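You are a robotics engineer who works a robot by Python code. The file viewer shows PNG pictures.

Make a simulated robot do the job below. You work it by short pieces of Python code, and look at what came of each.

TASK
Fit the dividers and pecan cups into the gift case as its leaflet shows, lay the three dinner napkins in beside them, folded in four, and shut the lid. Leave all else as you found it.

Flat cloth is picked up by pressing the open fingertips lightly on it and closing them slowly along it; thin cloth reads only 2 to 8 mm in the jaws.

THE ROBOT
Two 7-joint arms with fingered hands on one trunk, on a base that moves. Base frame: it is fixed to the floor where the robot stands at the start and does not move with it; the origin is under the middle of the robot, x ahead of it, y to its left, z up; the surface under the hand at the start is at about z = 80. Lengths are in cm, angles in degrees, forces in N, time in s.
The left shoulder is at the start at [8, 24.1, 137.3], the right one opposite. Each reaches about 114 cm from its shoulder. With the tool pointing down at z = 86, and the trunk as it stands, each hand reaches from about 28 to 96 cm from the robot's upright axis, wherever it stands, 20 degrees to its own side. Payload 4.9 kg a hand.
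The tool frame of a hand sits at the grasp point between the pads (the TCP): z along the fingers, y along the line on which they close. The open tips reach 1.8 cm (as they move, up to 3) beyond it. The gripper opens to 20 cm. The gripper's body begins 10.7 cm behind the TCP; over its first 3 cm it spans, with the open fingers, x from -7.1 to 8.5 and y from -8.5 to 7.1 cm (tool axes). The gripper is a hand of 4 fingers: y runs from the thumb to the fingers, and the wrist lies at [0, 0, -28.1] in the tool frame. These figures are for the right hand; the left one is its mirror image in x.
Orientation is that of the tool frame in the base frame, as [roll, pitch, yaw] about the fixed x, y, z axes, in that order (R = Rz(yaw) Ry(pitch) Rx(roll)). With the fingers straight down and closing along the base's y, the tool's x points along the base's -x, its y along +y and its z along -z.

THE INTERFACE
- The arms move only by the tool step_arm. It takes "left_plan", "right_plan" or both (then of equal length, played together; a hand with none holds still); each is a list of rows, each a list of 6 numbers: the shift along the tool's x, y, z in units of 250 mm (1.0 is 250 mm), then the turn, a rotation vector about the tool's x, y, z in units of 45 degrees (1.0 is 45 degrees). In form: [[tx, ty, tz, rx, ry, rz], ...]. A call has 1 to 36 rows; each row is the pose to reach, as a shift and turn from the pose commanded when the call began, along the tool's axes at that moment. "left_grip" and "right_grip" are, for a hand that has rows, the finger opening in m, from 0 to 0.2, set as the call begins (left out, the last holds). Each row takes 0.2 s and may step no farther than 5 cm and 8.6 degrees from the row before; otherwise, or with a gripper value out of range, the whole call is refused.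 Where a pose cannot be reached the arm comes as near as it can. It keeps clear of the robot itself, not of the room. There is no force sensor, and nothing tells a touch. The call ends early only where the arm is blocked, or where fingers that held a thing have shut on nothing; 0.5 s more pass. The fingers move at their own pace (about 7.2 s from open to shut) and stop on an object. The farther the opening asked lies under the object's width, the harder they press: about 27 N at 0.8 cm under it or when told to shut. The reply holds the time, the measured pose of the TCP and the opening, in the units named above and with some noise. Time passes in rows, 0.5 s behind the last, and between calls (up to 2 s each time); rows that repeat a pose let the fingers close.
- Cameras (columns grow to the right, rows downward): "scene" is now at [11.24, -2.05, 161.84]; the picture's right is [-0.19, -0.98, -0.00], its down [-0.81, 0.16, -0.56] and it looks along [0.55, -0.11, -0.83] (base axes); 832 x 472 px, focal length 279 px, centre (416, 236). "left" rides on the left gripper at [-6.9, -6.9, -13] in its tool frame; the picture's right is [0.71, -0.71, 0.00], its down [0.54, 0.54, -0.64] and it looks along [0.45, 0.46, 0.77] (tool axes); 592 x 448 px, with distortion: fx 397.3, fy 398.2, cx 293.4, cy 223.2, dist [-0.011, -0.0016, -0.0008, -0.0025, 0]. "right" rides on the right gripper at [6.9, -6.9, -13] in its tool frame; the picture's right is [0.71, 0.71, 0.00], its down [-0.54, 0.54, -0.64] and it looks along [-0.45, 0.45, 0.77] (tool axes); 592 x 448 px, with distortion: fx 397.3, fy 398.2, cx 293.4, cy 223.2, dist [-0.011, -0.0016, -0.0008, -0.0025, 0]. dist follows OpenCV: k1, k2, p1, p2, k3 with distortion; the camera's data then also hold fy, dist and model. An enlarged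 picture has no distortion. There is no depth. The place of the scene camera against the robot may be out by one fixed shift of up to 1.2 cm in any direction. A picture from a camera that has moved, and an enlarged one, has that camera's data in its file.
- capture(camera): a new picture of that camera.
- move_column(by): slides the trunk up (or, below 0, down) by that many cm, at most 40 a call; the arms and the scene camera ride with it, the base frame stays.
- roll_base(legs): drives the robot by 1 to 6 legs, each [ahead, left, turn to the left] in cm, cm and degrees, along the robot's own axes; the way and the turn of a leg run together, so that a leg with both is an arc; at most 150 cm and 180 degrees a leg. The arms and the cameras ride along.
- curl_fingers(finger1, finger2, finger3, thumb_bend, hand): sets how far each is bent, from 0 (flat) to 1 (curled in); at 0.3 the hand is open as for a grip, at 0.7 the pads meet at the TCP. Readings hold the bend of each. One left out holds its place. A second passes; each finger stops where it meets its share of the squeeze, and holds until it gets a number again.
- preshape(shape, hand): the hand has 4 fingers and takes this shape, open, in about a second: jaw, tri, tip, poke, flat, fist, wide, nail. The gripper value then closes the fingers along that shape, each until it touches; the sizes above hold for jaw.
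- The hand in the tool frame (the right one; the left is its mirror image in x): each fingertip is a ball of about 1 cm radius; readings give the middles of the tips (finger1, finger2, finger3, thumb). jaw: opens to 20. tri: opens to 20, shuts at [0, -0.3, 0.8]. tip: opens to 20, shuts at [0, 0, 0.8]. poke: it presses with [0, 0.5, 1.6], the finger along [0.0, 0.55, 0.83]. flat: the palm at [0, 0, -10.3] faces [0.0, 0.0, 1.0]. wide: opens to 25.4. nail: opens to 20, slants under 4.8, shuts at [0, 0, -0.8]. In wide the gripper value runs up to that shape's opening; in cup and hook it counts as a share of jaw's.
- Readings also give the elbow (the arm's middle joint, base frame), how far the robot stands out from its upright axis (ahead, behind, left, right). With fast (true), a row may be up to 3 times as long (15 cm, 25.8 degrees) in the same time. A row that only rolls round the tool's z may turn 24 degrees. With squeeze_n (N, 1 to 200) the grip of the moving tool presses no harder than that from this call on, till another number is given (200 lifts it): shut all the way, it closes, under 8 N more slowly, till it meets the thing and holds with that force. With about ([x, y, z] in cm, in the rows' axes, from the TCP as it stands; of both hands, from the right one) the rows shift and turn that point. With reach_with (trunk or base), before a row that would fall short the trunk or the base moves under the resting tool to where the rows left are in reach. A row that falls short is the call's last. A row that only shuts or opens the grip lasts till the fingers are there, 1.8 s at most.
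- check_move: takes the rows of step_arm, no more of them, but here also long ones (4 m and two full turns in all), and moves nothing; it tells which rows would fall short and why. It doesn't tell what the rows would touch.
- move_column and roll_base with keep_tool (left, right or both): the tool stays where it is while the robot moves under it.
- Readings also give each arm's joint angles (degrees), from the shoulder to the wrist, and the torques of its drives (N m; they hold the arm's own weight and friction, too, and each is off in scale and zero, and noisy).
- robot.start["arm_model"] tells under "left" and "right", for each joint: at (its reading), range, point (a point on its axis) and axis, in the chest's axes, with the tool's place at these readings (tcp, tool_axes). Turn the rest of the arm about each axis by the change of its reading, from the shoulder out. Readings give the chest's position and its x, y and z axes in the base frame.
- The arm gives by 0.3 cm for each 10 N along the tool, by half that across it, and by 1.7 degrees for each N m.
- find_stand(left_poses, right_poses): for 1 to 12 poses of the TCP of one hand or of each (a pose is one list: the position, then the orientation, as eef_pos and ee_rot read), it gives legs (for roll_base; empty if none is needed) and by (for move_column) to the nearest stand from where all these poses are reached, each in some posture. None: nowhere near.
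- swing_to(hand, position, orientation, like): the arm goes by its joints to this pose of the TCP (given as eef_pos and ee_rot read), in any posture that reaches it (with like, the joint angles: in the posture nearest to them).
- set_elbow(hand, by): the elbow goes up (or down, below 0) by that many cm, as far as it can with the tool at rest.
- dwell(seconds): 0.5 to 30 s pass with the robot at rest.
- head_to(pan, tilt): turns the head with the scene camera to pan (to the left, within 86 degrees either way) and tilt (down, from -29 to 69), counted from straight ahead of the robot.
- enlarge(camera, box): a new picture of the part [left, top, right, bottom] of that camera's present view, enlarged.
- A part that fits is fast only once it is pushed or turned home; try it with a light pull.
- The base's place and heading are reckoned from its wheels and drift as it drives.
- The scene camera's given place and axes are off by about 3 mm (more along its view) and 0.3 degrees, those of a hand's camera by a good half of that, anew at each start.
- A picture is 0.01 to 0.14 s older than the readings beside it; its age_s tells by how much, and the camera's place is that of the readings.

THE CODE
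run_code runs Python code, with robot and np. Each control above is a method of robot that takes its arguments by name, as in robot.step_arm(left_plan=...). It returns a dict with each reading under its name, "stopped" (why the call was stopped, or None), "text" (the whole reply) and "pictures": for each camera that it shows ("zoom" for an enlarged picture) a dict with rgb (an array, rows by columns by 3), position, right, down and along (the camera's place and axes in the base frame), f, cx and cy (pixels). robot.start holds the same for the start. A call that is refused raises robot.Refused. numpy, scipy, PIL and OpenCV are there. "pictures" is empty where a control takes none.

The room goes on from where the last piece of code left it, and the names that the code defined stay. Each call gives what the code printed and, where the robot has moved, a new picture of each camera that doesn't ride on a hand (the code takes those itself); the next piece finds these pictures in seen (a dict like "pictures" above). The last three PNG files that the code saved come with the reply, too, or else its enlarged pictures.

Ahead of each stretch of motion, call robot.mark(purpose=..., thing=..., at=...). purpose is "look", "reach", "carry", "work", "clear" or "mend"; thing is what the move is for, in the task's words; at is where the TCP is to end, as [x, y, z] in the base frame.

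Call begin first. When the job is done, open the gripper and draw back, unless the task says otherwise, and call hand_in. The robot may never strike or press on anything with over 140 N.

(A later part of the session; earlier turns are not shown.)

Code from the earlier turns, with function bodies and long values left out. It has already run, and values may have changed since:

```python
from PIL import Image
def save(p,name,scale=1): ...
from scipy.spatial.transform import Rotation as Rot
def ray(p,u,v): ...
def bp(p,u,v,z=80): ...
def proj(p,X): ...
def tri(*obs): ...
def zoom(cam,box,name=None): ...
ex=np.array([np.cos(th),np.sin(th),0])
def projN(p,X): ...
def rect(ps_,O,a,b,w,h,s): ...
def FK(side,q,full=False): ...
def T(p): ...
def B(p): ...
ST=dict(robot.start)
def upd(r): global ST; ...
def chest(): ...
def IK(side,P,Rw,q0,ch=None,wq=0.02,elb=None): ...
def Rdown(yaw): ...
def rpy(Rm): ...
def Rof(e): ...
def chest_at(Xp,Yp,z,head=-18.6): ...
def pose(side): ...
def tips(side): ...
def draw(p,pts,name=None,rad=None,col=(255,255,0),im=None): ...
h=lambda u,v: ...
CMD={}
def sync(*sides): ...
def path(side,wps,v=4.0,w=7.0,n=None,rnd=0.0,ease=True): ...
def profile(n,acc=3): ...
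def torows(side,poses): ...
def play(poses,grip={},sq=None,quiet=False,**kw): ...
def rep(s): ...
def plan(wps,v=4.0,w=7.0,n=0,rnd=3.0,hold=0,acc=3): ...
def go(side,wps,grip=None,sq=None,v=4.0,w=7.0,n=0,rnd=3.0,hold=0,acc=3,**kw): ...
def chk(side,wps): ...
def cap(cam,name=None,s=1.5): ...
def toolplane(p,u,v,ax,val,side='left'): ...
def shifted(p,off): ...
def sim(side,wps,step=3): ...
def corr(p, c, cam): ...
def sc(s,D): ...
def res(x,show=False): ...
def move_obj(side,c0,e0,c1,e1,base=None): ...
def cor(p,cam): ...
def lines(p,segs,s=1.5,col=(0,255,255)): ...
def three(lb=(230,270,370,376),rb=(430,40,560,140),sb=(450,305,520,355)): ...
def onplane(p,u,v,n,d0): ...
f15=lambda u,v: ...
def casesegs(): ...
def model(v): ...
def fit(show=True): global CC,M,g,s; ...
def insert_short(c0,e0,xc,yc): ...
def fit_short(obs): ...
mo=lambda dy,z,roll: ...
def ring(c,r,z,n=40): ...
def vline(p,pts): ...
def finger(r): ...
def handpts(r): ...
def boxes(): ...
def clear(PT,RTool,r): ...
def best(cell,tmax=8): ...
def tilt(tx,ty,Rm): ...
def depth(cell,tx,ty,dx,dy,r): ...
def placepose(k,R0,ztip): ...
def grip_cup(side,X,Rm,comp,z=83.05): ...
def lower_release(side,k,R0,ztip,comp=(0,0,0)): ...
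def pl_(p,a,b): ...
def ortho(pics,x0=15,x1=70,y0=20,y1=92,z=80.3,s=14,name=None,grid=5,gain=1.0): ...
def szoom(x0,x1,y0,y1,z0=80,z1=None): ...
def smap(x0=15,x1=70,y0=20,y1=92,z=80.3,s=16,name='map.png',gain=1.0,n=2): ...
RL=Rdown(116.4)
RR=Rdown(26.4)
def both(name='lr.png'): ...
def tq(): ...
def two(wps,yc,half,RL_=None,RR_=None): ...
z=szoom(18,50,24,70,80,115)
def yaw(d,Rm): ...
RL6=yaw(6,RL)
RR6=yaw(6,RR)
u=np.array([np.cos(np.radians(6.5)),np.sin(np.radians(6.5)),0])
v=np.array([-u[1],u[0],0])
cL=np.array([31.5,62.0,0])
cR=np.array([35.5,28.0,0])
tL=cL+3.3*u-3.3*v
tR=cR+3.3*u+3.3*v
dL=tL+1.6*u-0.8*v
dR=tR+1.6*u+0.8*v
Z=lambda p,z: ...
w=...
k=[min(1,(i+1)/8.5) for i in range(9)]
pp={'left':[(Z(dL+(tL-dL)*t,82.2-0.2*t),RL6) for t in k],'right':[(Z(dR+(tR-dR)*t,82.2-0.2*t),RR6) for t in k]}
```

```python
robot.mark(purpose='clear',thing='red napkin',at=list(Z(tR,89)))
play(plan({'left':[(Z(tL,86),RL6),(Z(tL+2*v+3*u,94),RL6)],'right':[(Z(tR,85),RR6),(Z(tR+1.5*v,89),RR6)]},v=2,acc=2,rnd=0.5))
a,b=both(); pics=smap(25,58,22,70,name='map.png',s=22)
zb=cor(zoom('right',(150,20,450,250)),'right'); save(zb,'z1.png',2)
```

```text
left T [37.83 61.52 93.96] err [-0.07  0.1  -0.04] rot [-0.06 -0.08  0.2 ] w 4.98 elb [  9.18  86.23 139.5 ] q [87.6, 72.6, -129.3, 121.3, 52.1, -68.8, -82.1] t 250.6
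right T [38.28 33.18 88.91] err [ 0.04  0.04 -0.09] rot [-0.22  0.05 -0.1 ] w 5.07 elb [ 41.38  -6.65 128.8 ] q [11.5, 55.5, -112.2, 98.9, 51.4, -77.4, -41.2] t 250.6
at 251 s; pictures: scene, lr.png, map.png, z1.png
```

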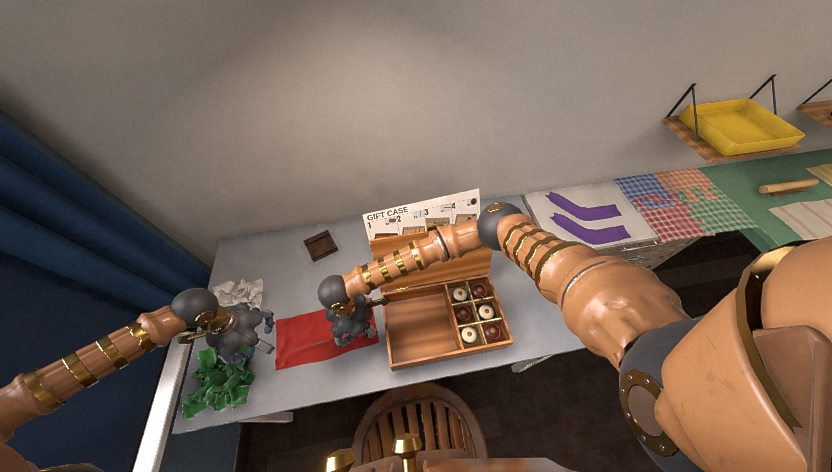

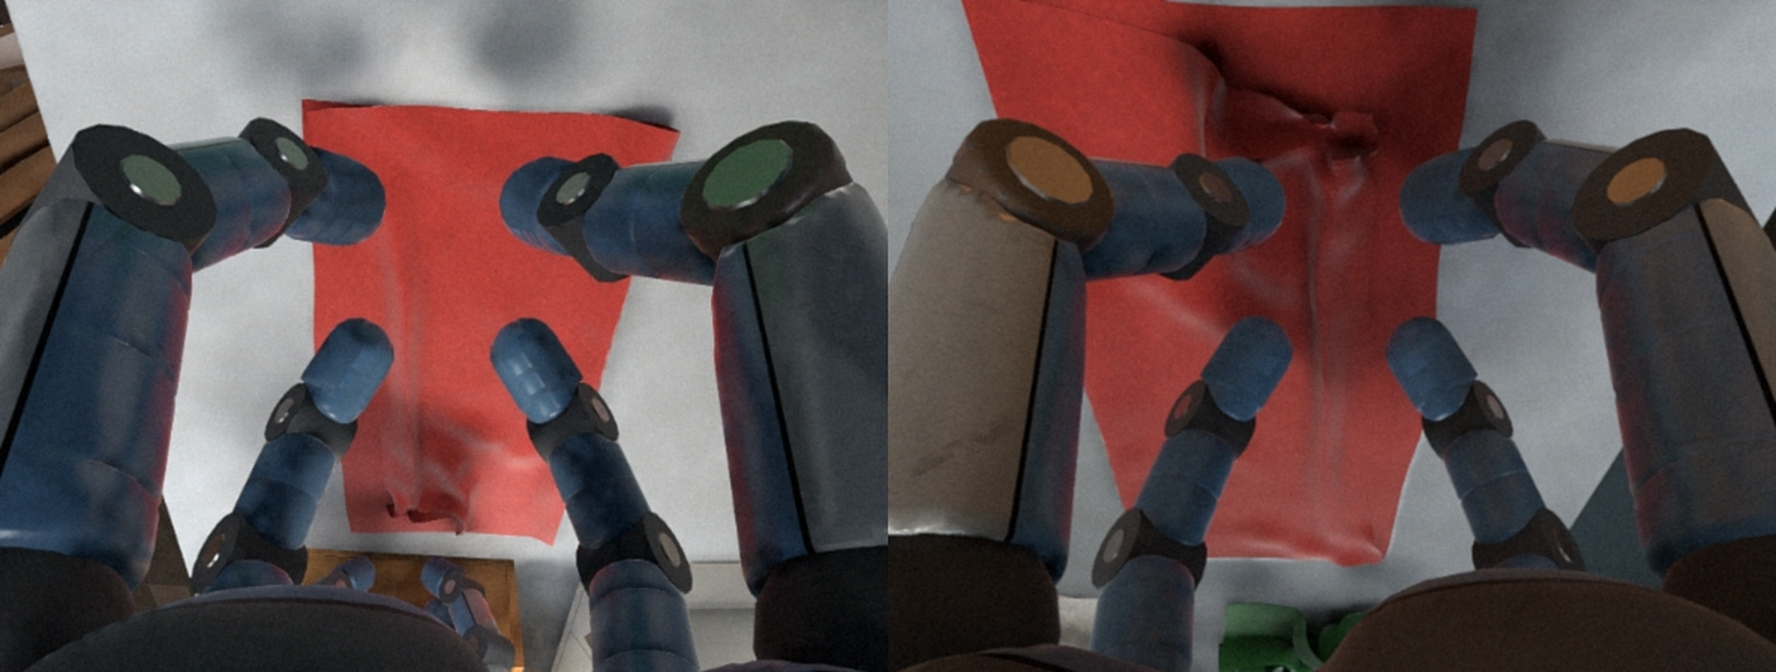

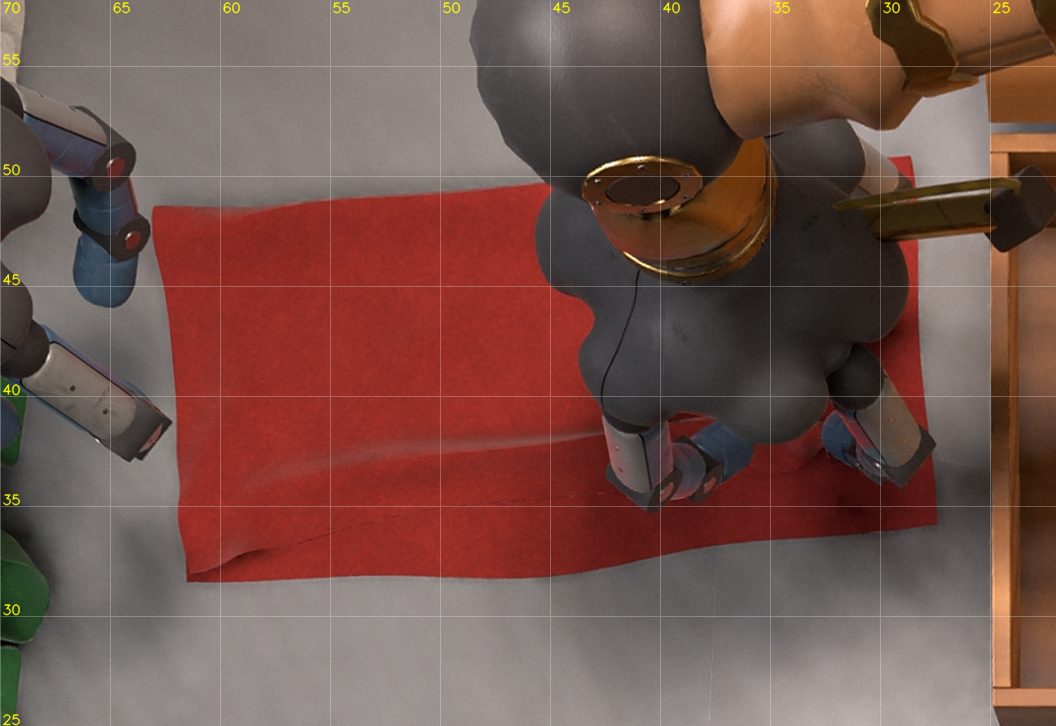

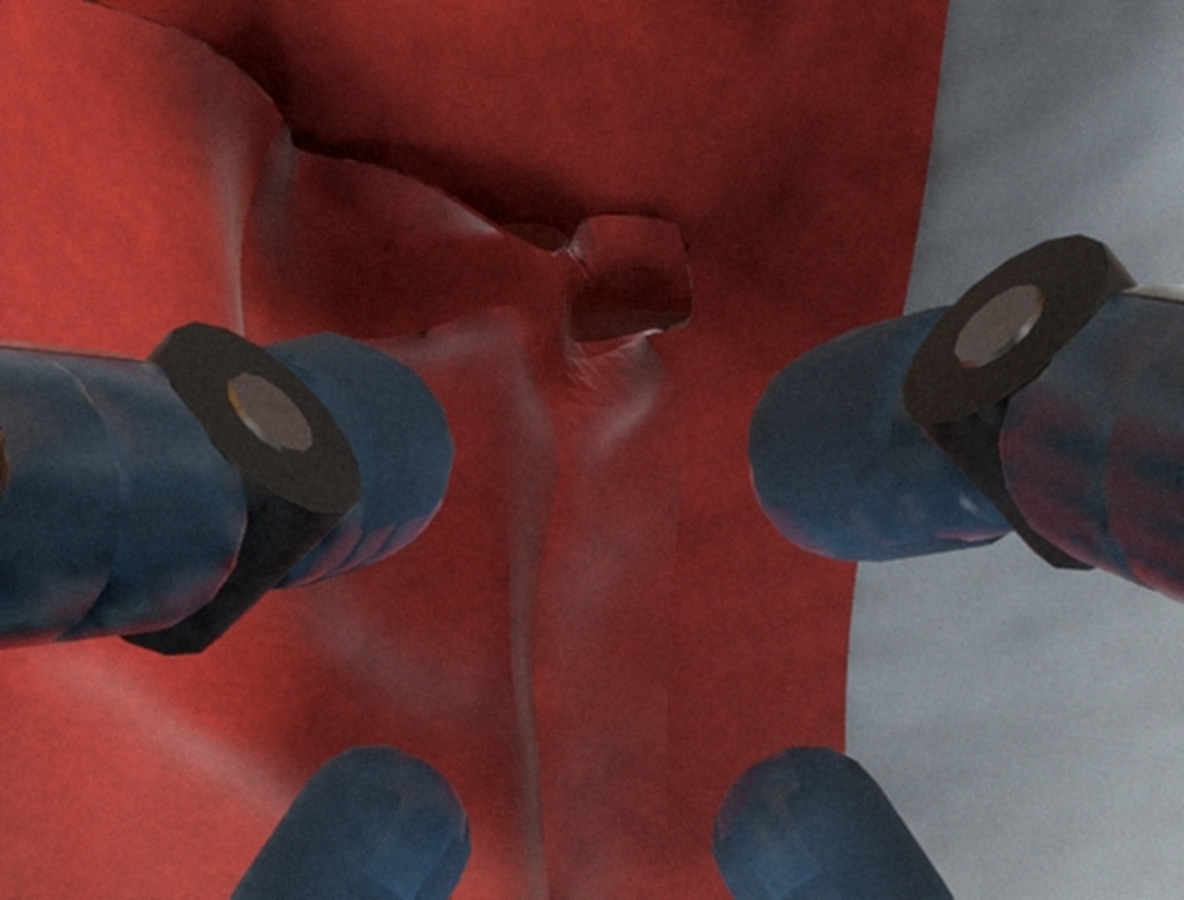

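```python
def gsave(p,name,s=1.5,gain=1.8):
    im=np.clip(255*(p['rgb']/255.)**0.7*gain/1.4,0,255).astype(np.uint8); Image.fromarray(im).resize((int(im.shape[1]*s),int(im.shape[0]*s)),Image.LANCZOS).save(name)
z1_=cor(zoom('right',(240,50,345,130)),'right'); gsave(z1_,'z1.png',2)
z2_=cor(zoom('left',(235,290,340,370)),'left'); gsave(z2_,'z2.png',2)
ortho([b,zb],28,55,24,45,80.6,40,'z3.png',gain=1.6,grid=1)
```

```text
at 251 s; pictures: z1.png, z2.png, z3.png
```

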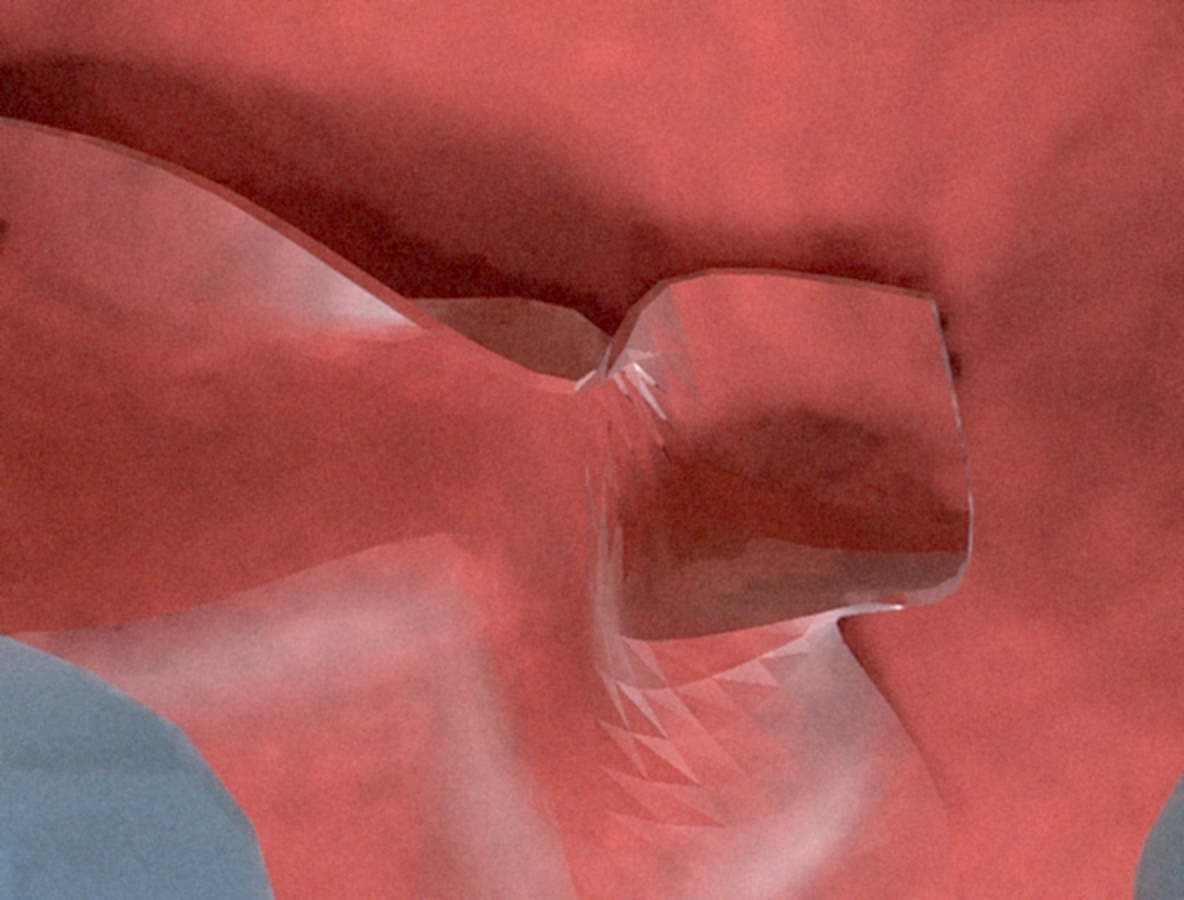

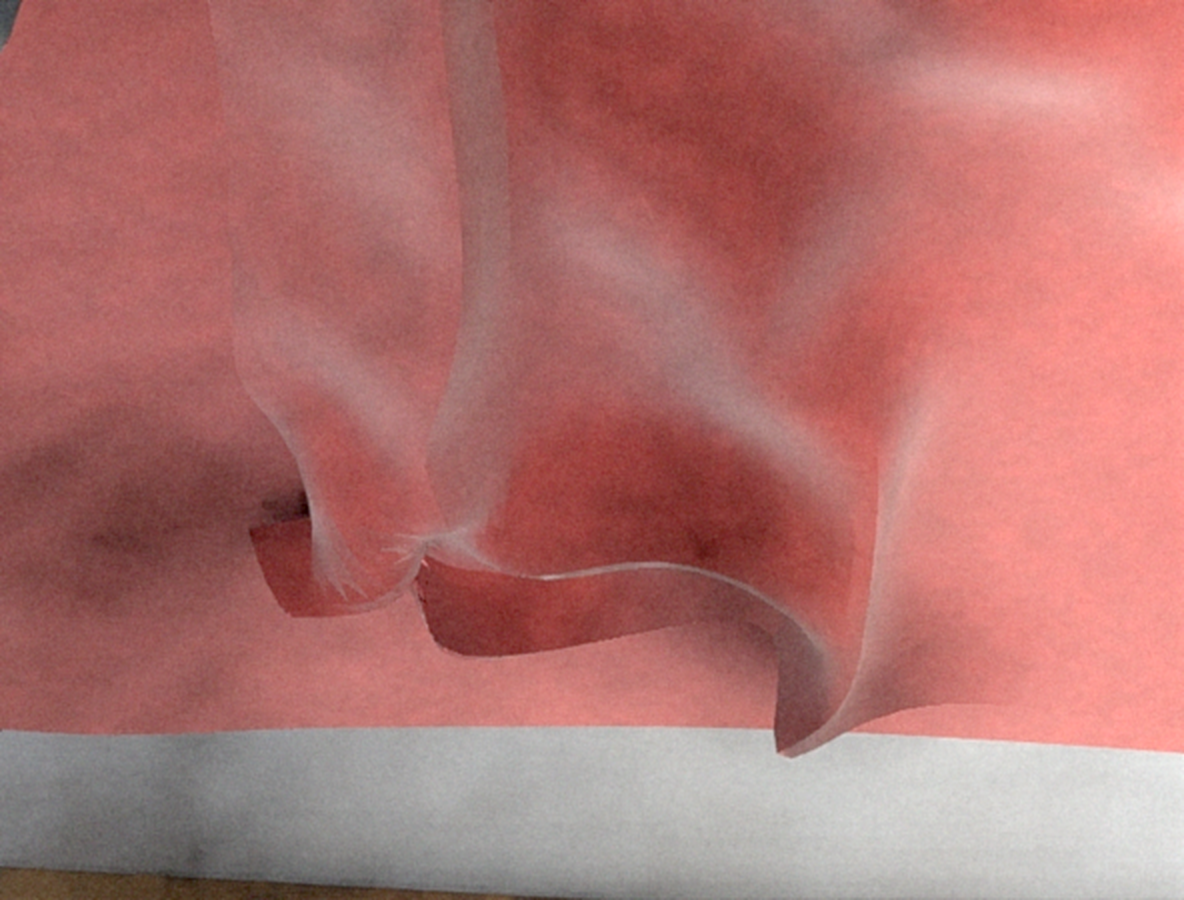

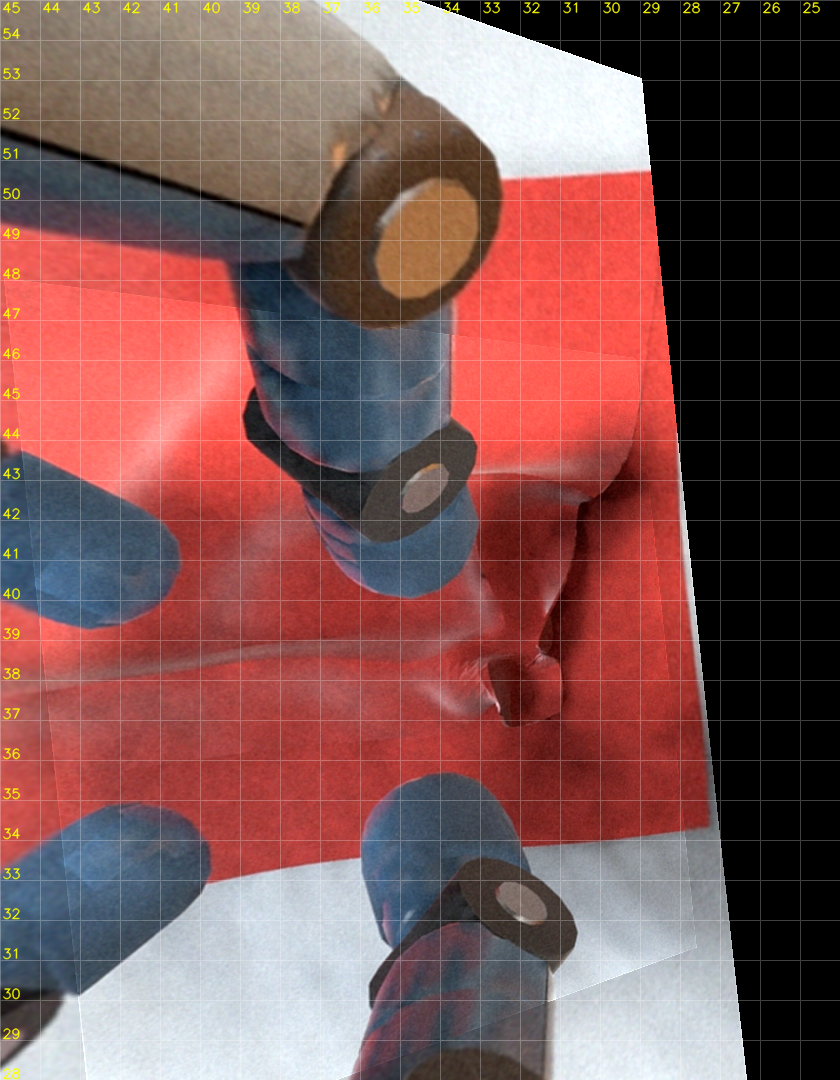

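```python
X,e=tri((z1_,*h(935,297)),(z2_,*h(292,616))); print('corner',T(X),e)
print([np.degrees(np.arctan2(*T(t-pose('right')[0])[1::-1])).round(0) for t in tips('right')])
robot.mark(purpose='mend',thing='red napkin',at=list(B([40.5,35.3,81.9])))
d=np.array([np.cos(np.radians(51)),np.sin(np.radians(51)),0])
t0=np.array([37.6,31.55,0]); c0=t0+7*d
go('right',[(Z(c0,85.5),RR6),(Z(c0,84),RR6)],grip=12,n=12,rnd=0.5)
b=cor(cap('right'),'right')
zb=cor(zoom('right',(330,20,592,220)),'right'); Image.fromarray(draw(zb,[Z(t0,80.4),Z(c0+7*np.array([d[1],-d[0],0]),80.4)],rad=0.3)).save('z1.png'); save(b,'r.png',1.5)
print([T(t) for t in tips('right')])
```

```text
corner [37.31 30.92 80.8 ] [0.12, 0.12]
[np.float64(-130.0), np.float64(140.0), np.float64(51.0), np.float64(-39.0)]
right T [41.98 37.   83.85] err [-0.02  0.01 -0.15] rot [-0.16  0.13 -0.1 ] w 11.88 elb [ 40.55  -1.65 127.6 ] q [3.7, 53.2, -108.6, 83.8, 53.2, -71.5, -47.7] t 253.4
[array([37.67, 31.59, 83.07]), array([36.63, 41.36, 83.04]), array([46.3 , 42.34, 83.09]), array([47.45, 32.7 , 83.04])]
at 253 s; pictures: scene, z1.png, r.png
```

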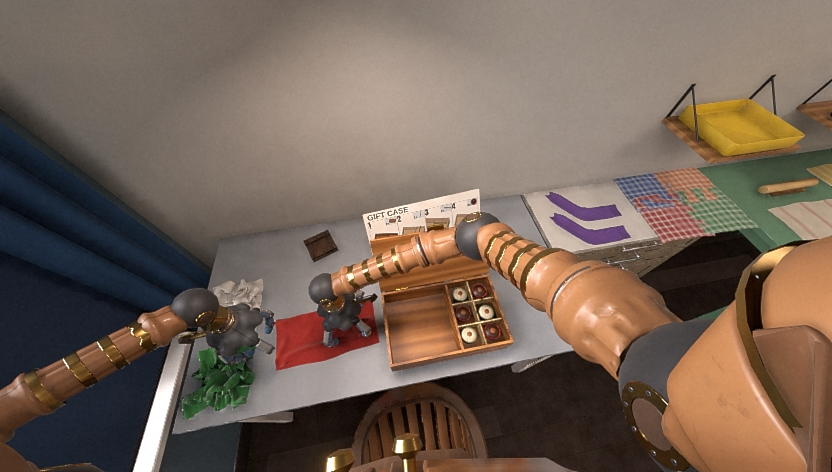

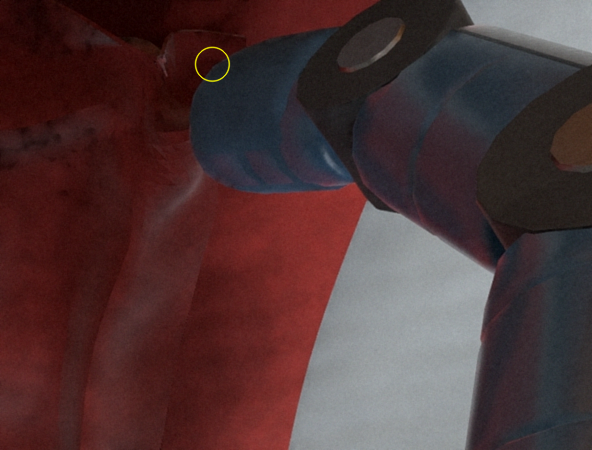

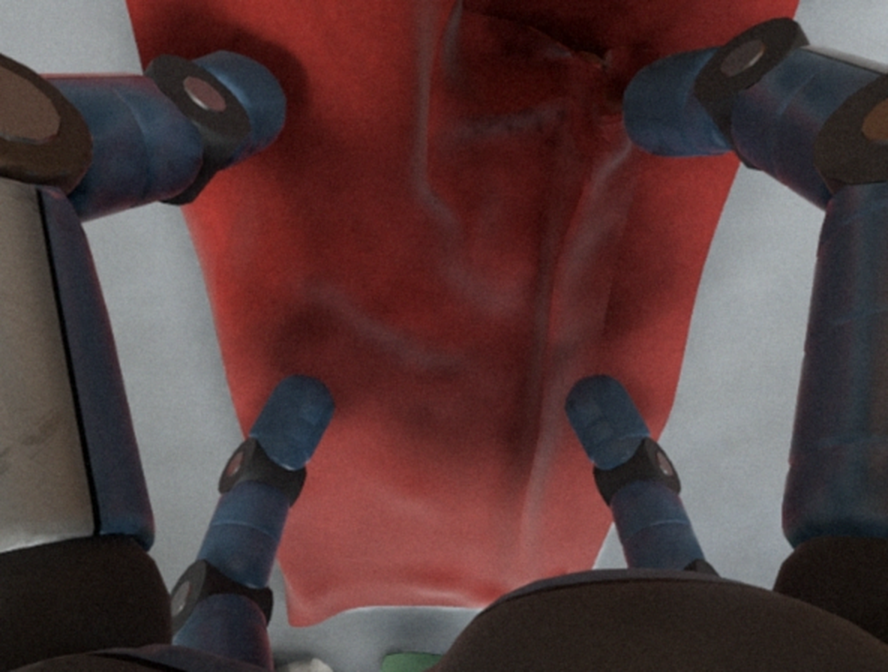

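```python
c0=c0+np.array([0.25,0.05,0])
go('right',[(Z(c0,81.85),RR6)],v=0.8,acc=1); tq()
pp={'right':[(Z(c0-2.2*d*min(1,(i+1)/7.9),81.85),RR6) for i in range(8)]}
play(pp,{'right':16.4}); tq()
a,b=both()
```

```text
right T [42.21 37.06 81.99] err [-0.04  0.02  0.14] rot [ 0.05  0.22 -0.  ] w 11.88 elb [ 39.85  -1.15 126.9 ] q [3.0, 52.0, -108.5, 80.7, 52.9, -69.5, -49.3] t 254.4
tq L [-0.42, 21.39, 8.97, 4.4, 0.53, -0.16, -0.11] R [1.81, 22.48, 9.08, 3.15, -0.59, 0.07, -0.08]
right T [40.94 35.39 81.89] err [0.07 0.06 0.04] rot [ 0.23 -0.19 -0.1 ] w 9.69 elb [ 39.95  -3.02 126.7 ] q [5.9, 52.2, -111.4, 84.7, 51.2, -69.6, -46.8] t 256.5
tq L [0.09, 22.12, 10.15, 4.46, 0.57, -0.24, -0.08] R [0.48, 20.4, 8.96, 3.67, 0.02, -0.31, -0.04]
at 257 s; pictures: scene, lr.png
```

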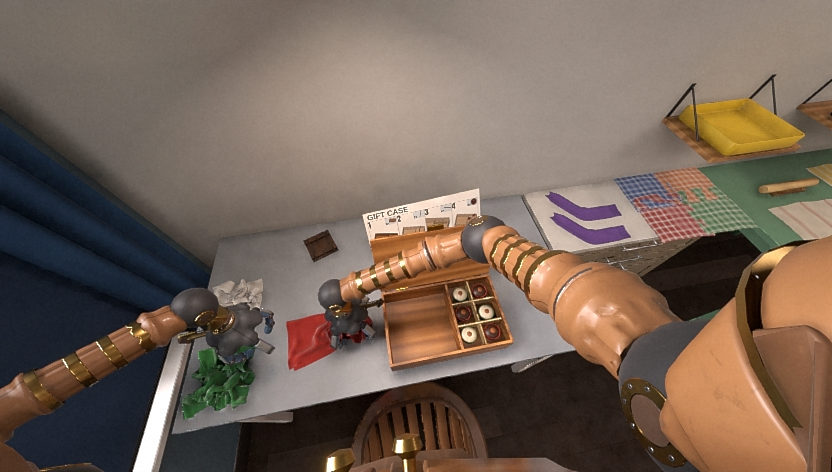

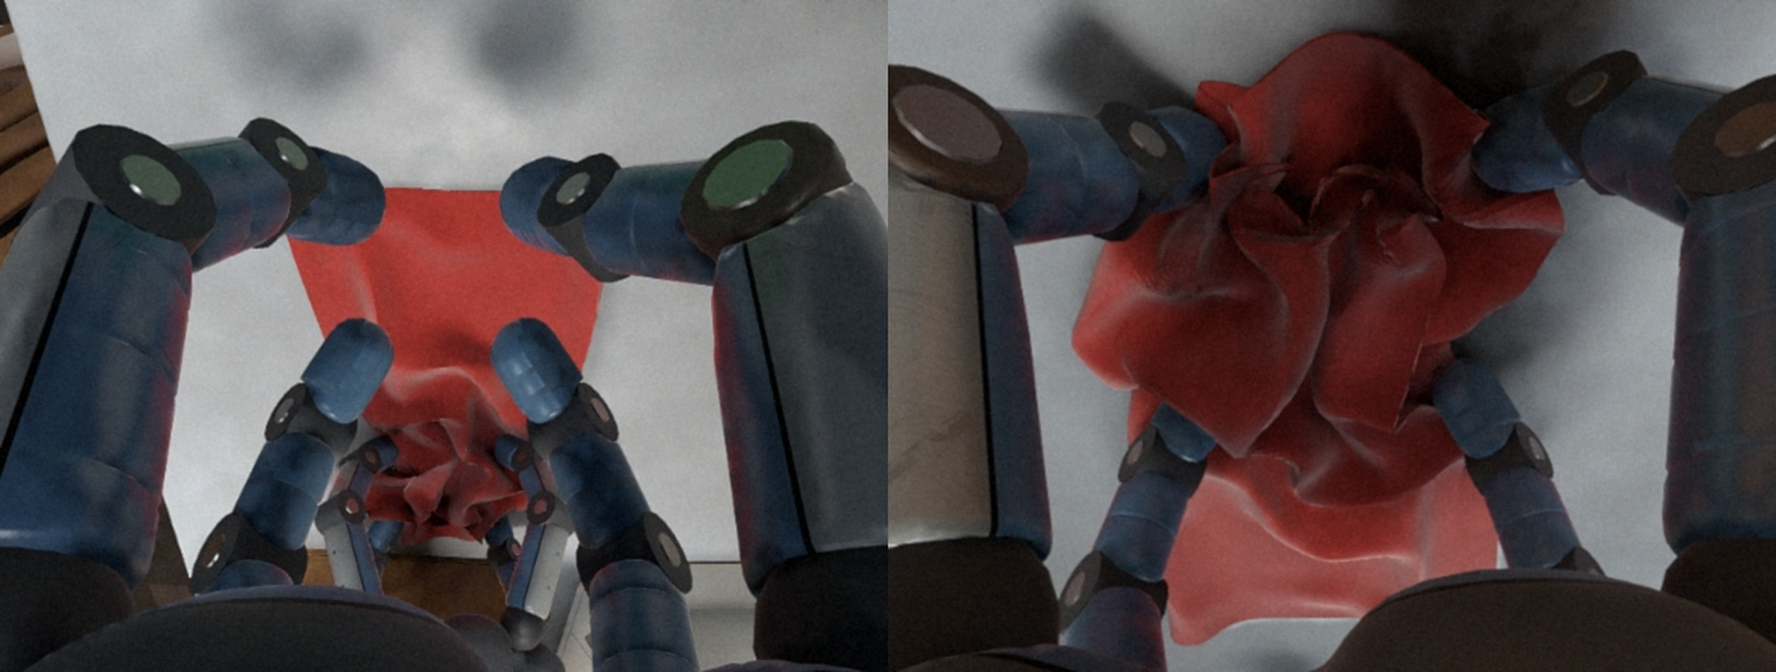

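```python
print(ST['text'] if 'text' in ST else ''); print(ST['right_fingertips'],ST['right_bend'],ST['right_shape'])
print(torows('right',pp['right'])[:2])
z=szoom(28,56,24,62,80,92); save(z,'z1.png',1.5)
z2_=cor(zoom('left',(200,230,400,380)),'left'); gsave(z2_,'z2.png',2)
b=cor(cap('right'),'right'); gsave(b,'z3.png',2)
```

```text
time: 0.0
left_eef_pos: [58.55, 5.31, 112.72]
left_ee_rot: [179.9, 0.0, 179.9]
left_gripper_width: 19.98
left_shape: jaw
left_bend: [0.3, 0.3, 0.3, 0.3]
left_fingertips: [[-10.94, 0.03, 0.85], [-0.01, 11.0, 0.76], [11.0, -0.08, 0.8], [0.0, -11.0, 0.89]]
left_joint angles: [-74.1, 87.9, 83.6, 114.7, -90.6, -96.6, 49.3]
left_joint torques: [-1.05, 27.63, -15.2, -1.25, 0.59, -0.19, -0.02]
left_elbow: [24.2, -17.8, 136.1]
right_eef_pos: [58.39, -50.4, 113.59]
right_ee_rot: [180.0, -0.1, 179.9]
right_gripper_width: 19.98
right_shape: jaw
right_bend: [0.3, 0.3, 0.3, 0.3]
right_fingertips: [[10.93, 0.13, 0.82], [-0.05, 10.92, 0.86], [-10.86, -0.01, 0.76], [0.0, -11.03, 0.76]]
right_joint angles: [78.9, 88.6, -82.8, 109.6, 90.9, -97.3, -59.3]
right_joint torques: [1.14, 28.87, 15.6, -0.98, -0.18, 0.1, 0.02]
right_elbow: [20.6, -67.2, 136.7]
trunk travel left (down, up): [-39.1, 44.9]
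robot x, y, heading: [-0.16, -0.11, 0.0]
stands out: [71.0, 30.0, 33.0, 76.0]
chest position: [0.49, -0.47, 137.29]
chest axes: [[1.0, 0.0, -0.0036], [0.0, 1.0, 0.0035], [0.0036, -0.0035, 1.0]]
head pan, tilt: [-11.1, 55.8]
[[5.72, -0.01, 0.69], [-0.06, 5.77, 0.65], [-6.04, 0.05, 0.69], [-0.08, -5.29, 0.59]] [0.51, 0.51, 0.5, 0.51] jaw
[[-0.07686075949367076, 1.0675503725493062e-16, 0.0, 0.0, 0.0, 0.0], [-0.06572151898734202, 3.0669658076561507e-17, 0.0, 0.0, 0.0, 0.0]]
at 257 s; pictures: z1.png, z2.png, z3.png
```

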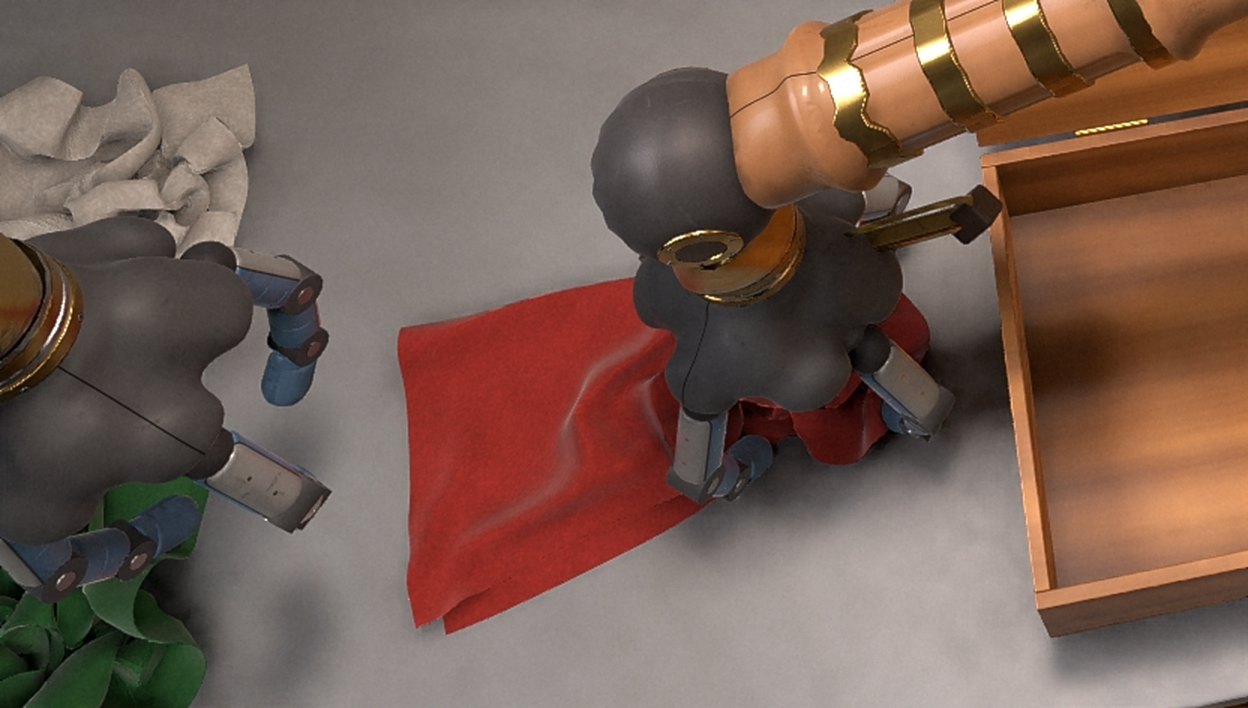

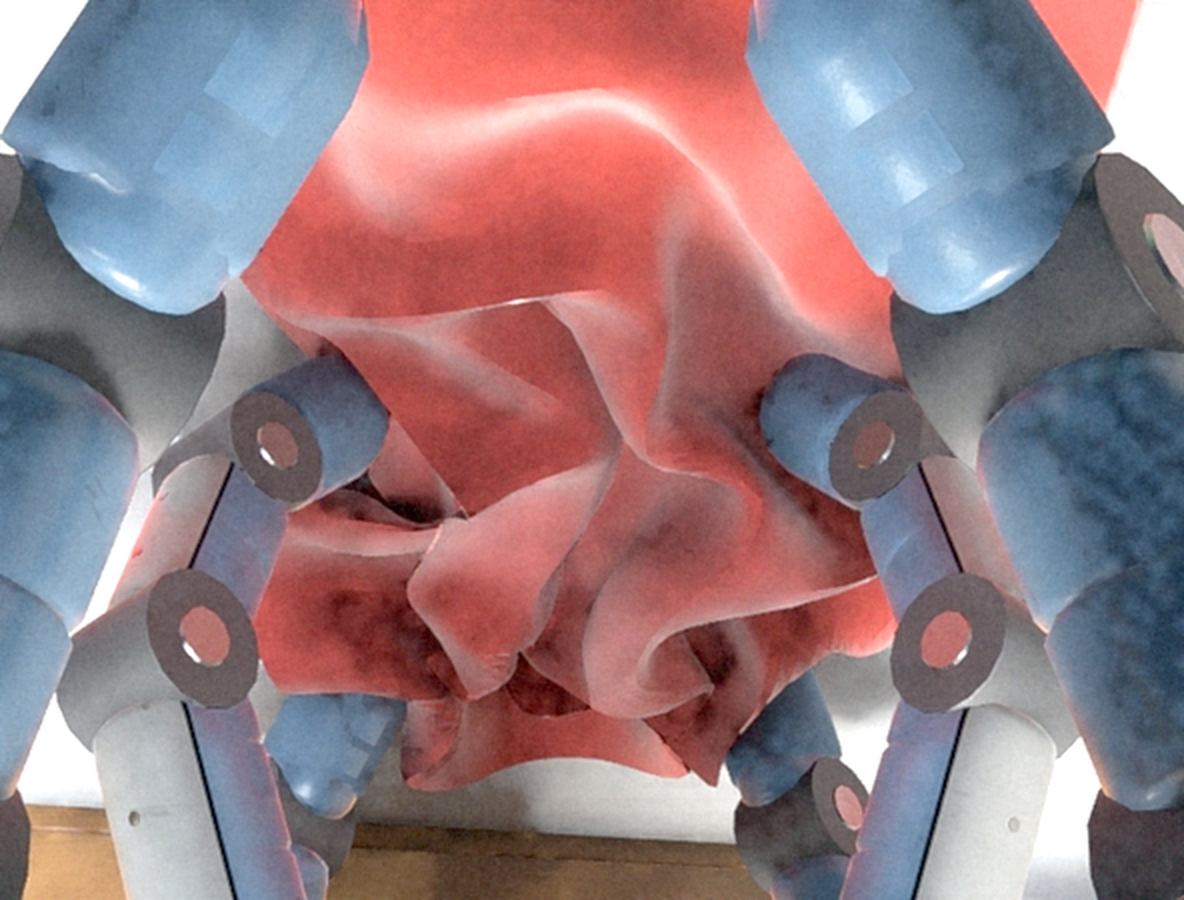

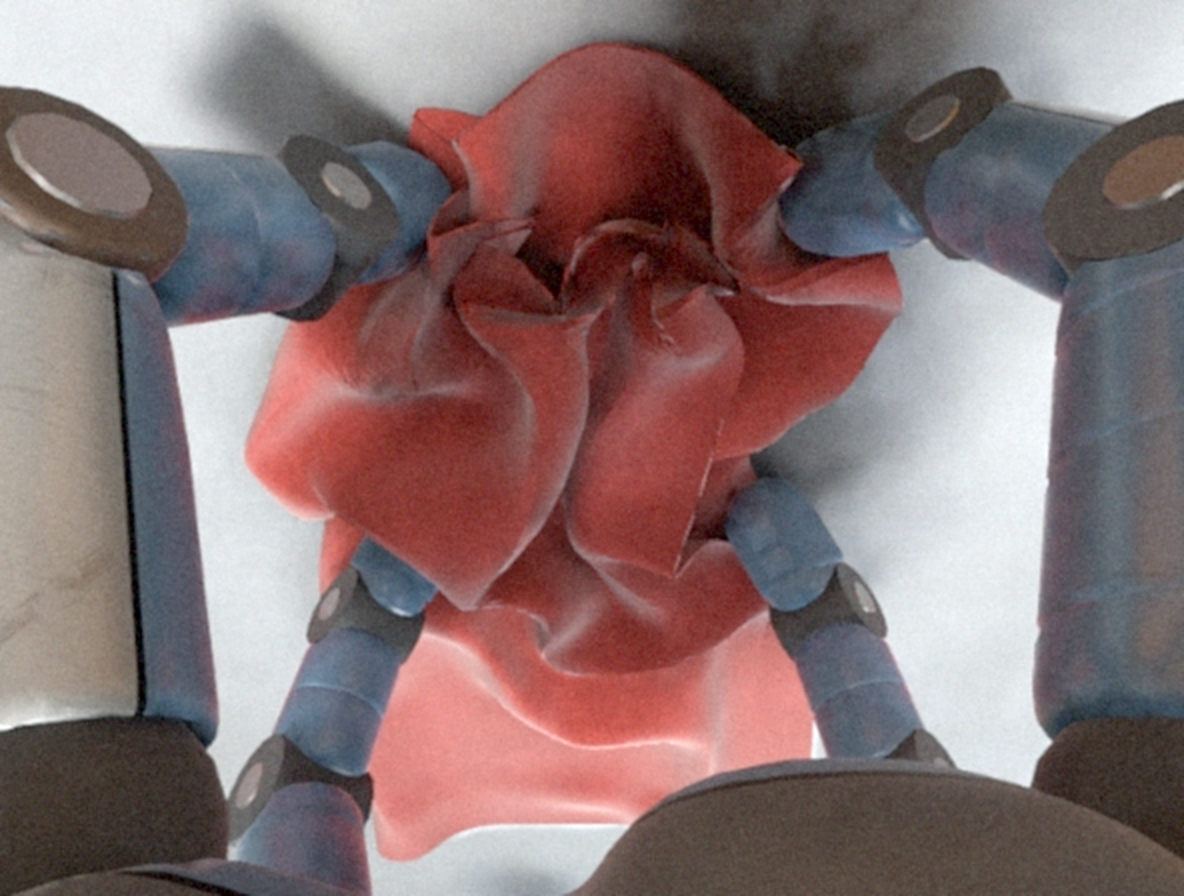

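```python
P0,R0=CMD['right']
go('right',[(P0+[0,0,8],R0)],v=1.2,acc=2); tq(); print(ST['right_fingertips'],ST['right_bend'])
a,b=both(); z=szoom(28,56,24,62,80,92); save(z,'z1.png',1.5)
```

```text
right T [40.81 35.4  89.7 ] err [-0.06  0.07 -0.15] rot [-0.22  0.05 -0.1 ] w 16.26 elb [ 42.13  -4.5  129.8 ] q [8.1, 56.7, -109.1, 94.6, 54.1, -76.9, -43.6] t 258.8
tq L [-1.1, 21.79, 9.65, 4.23, 0.44, -0.2, 0.08] R [-0.17, 23.05, 13.55, 5.33, -0.08, 0.08, -0.12]
[[9.1, 0.03, 0.84], [-0.01, 9.05, 0.81], [-9.07, 0.0, 0.77], [-0.01, -9.17, 0.85]] [0.37, 0.37, 0.37, 0.38]
at 259 s; pictures: scene, lr.png, z1.png
```

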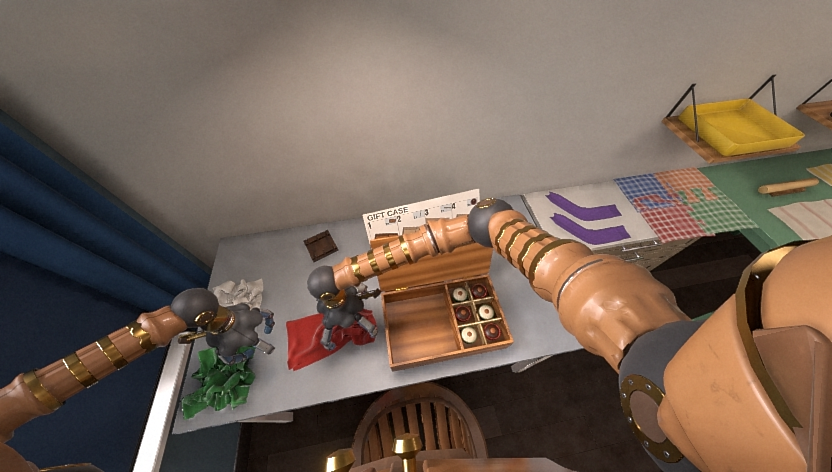

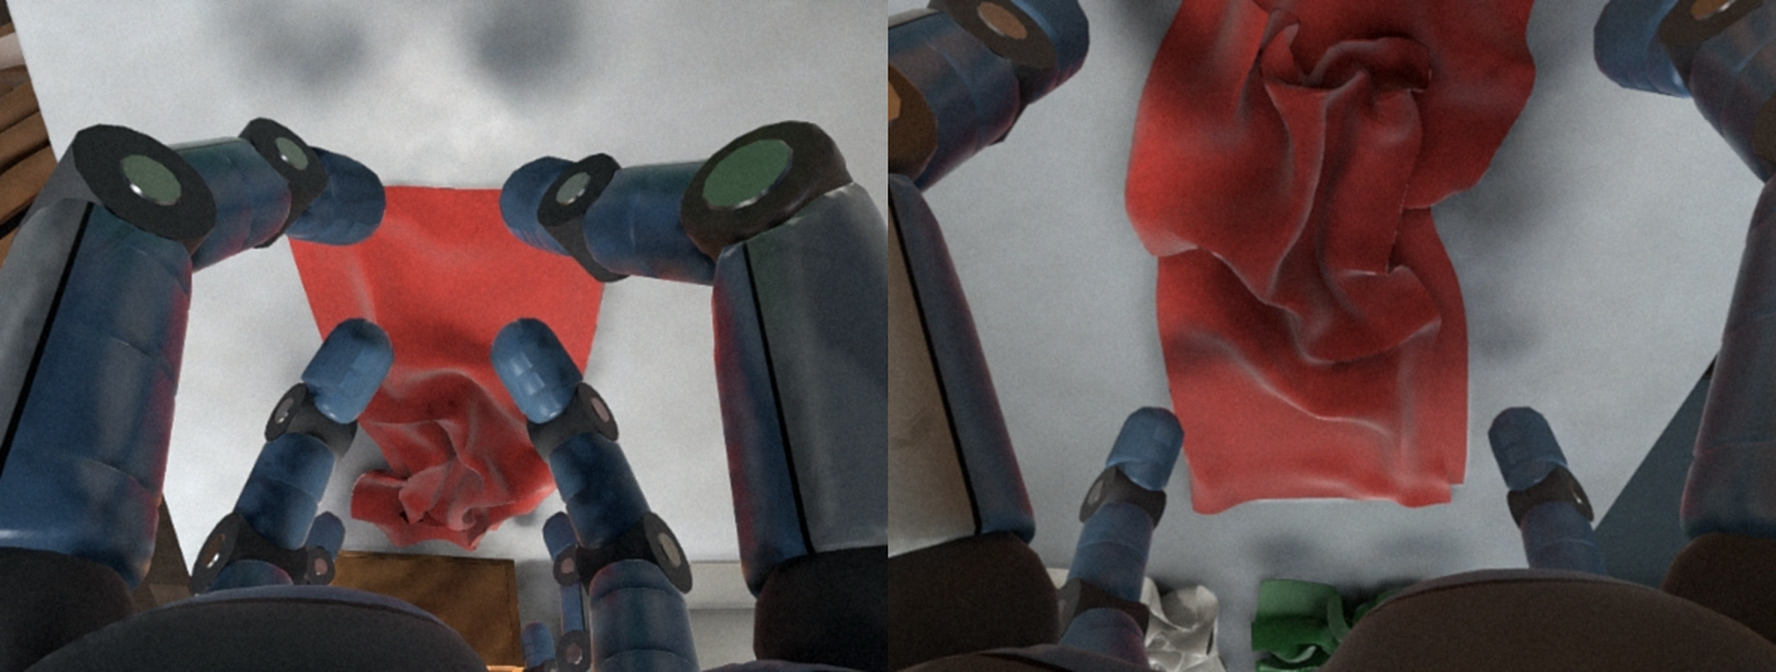

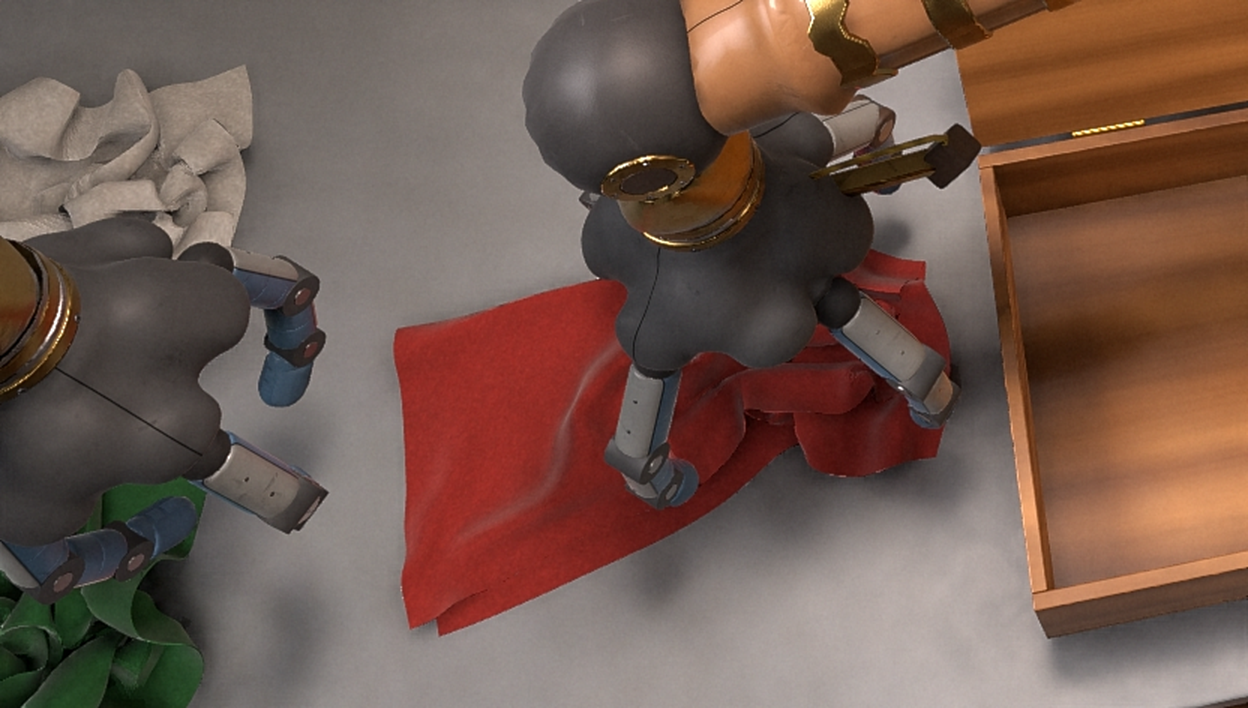

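```python
go('right',[(B([38,30,98]),RR),(B([36,14,101]),RR)],grip=5,v=3,n=12)
pics=smap(25,58,22,70,name='map.png',s=24,gain=1.3)
b=cor(cap('right'),'right'); zb=cor(zoom('right',(180,190,420,380)),'right'); gsave(zb,'z1.png',2)
z=szoom(33,52,25,45,80,84); gsave(z,'z2.png',1.5)
```

```text
right T [ 35.94  14.06 100.98] err [-0.06  0.06 -0.02] rot [-0.14  0.28  0.2 ] w 5.01 elb [ 38.79 -26.84 136.3 ] q [40.4, 67.4, -120.7, 130.2, 53.1, -83.5, -36.3] t 261.6
at 262 s; pictures: scene, map.png, z1.png, z2.png
```

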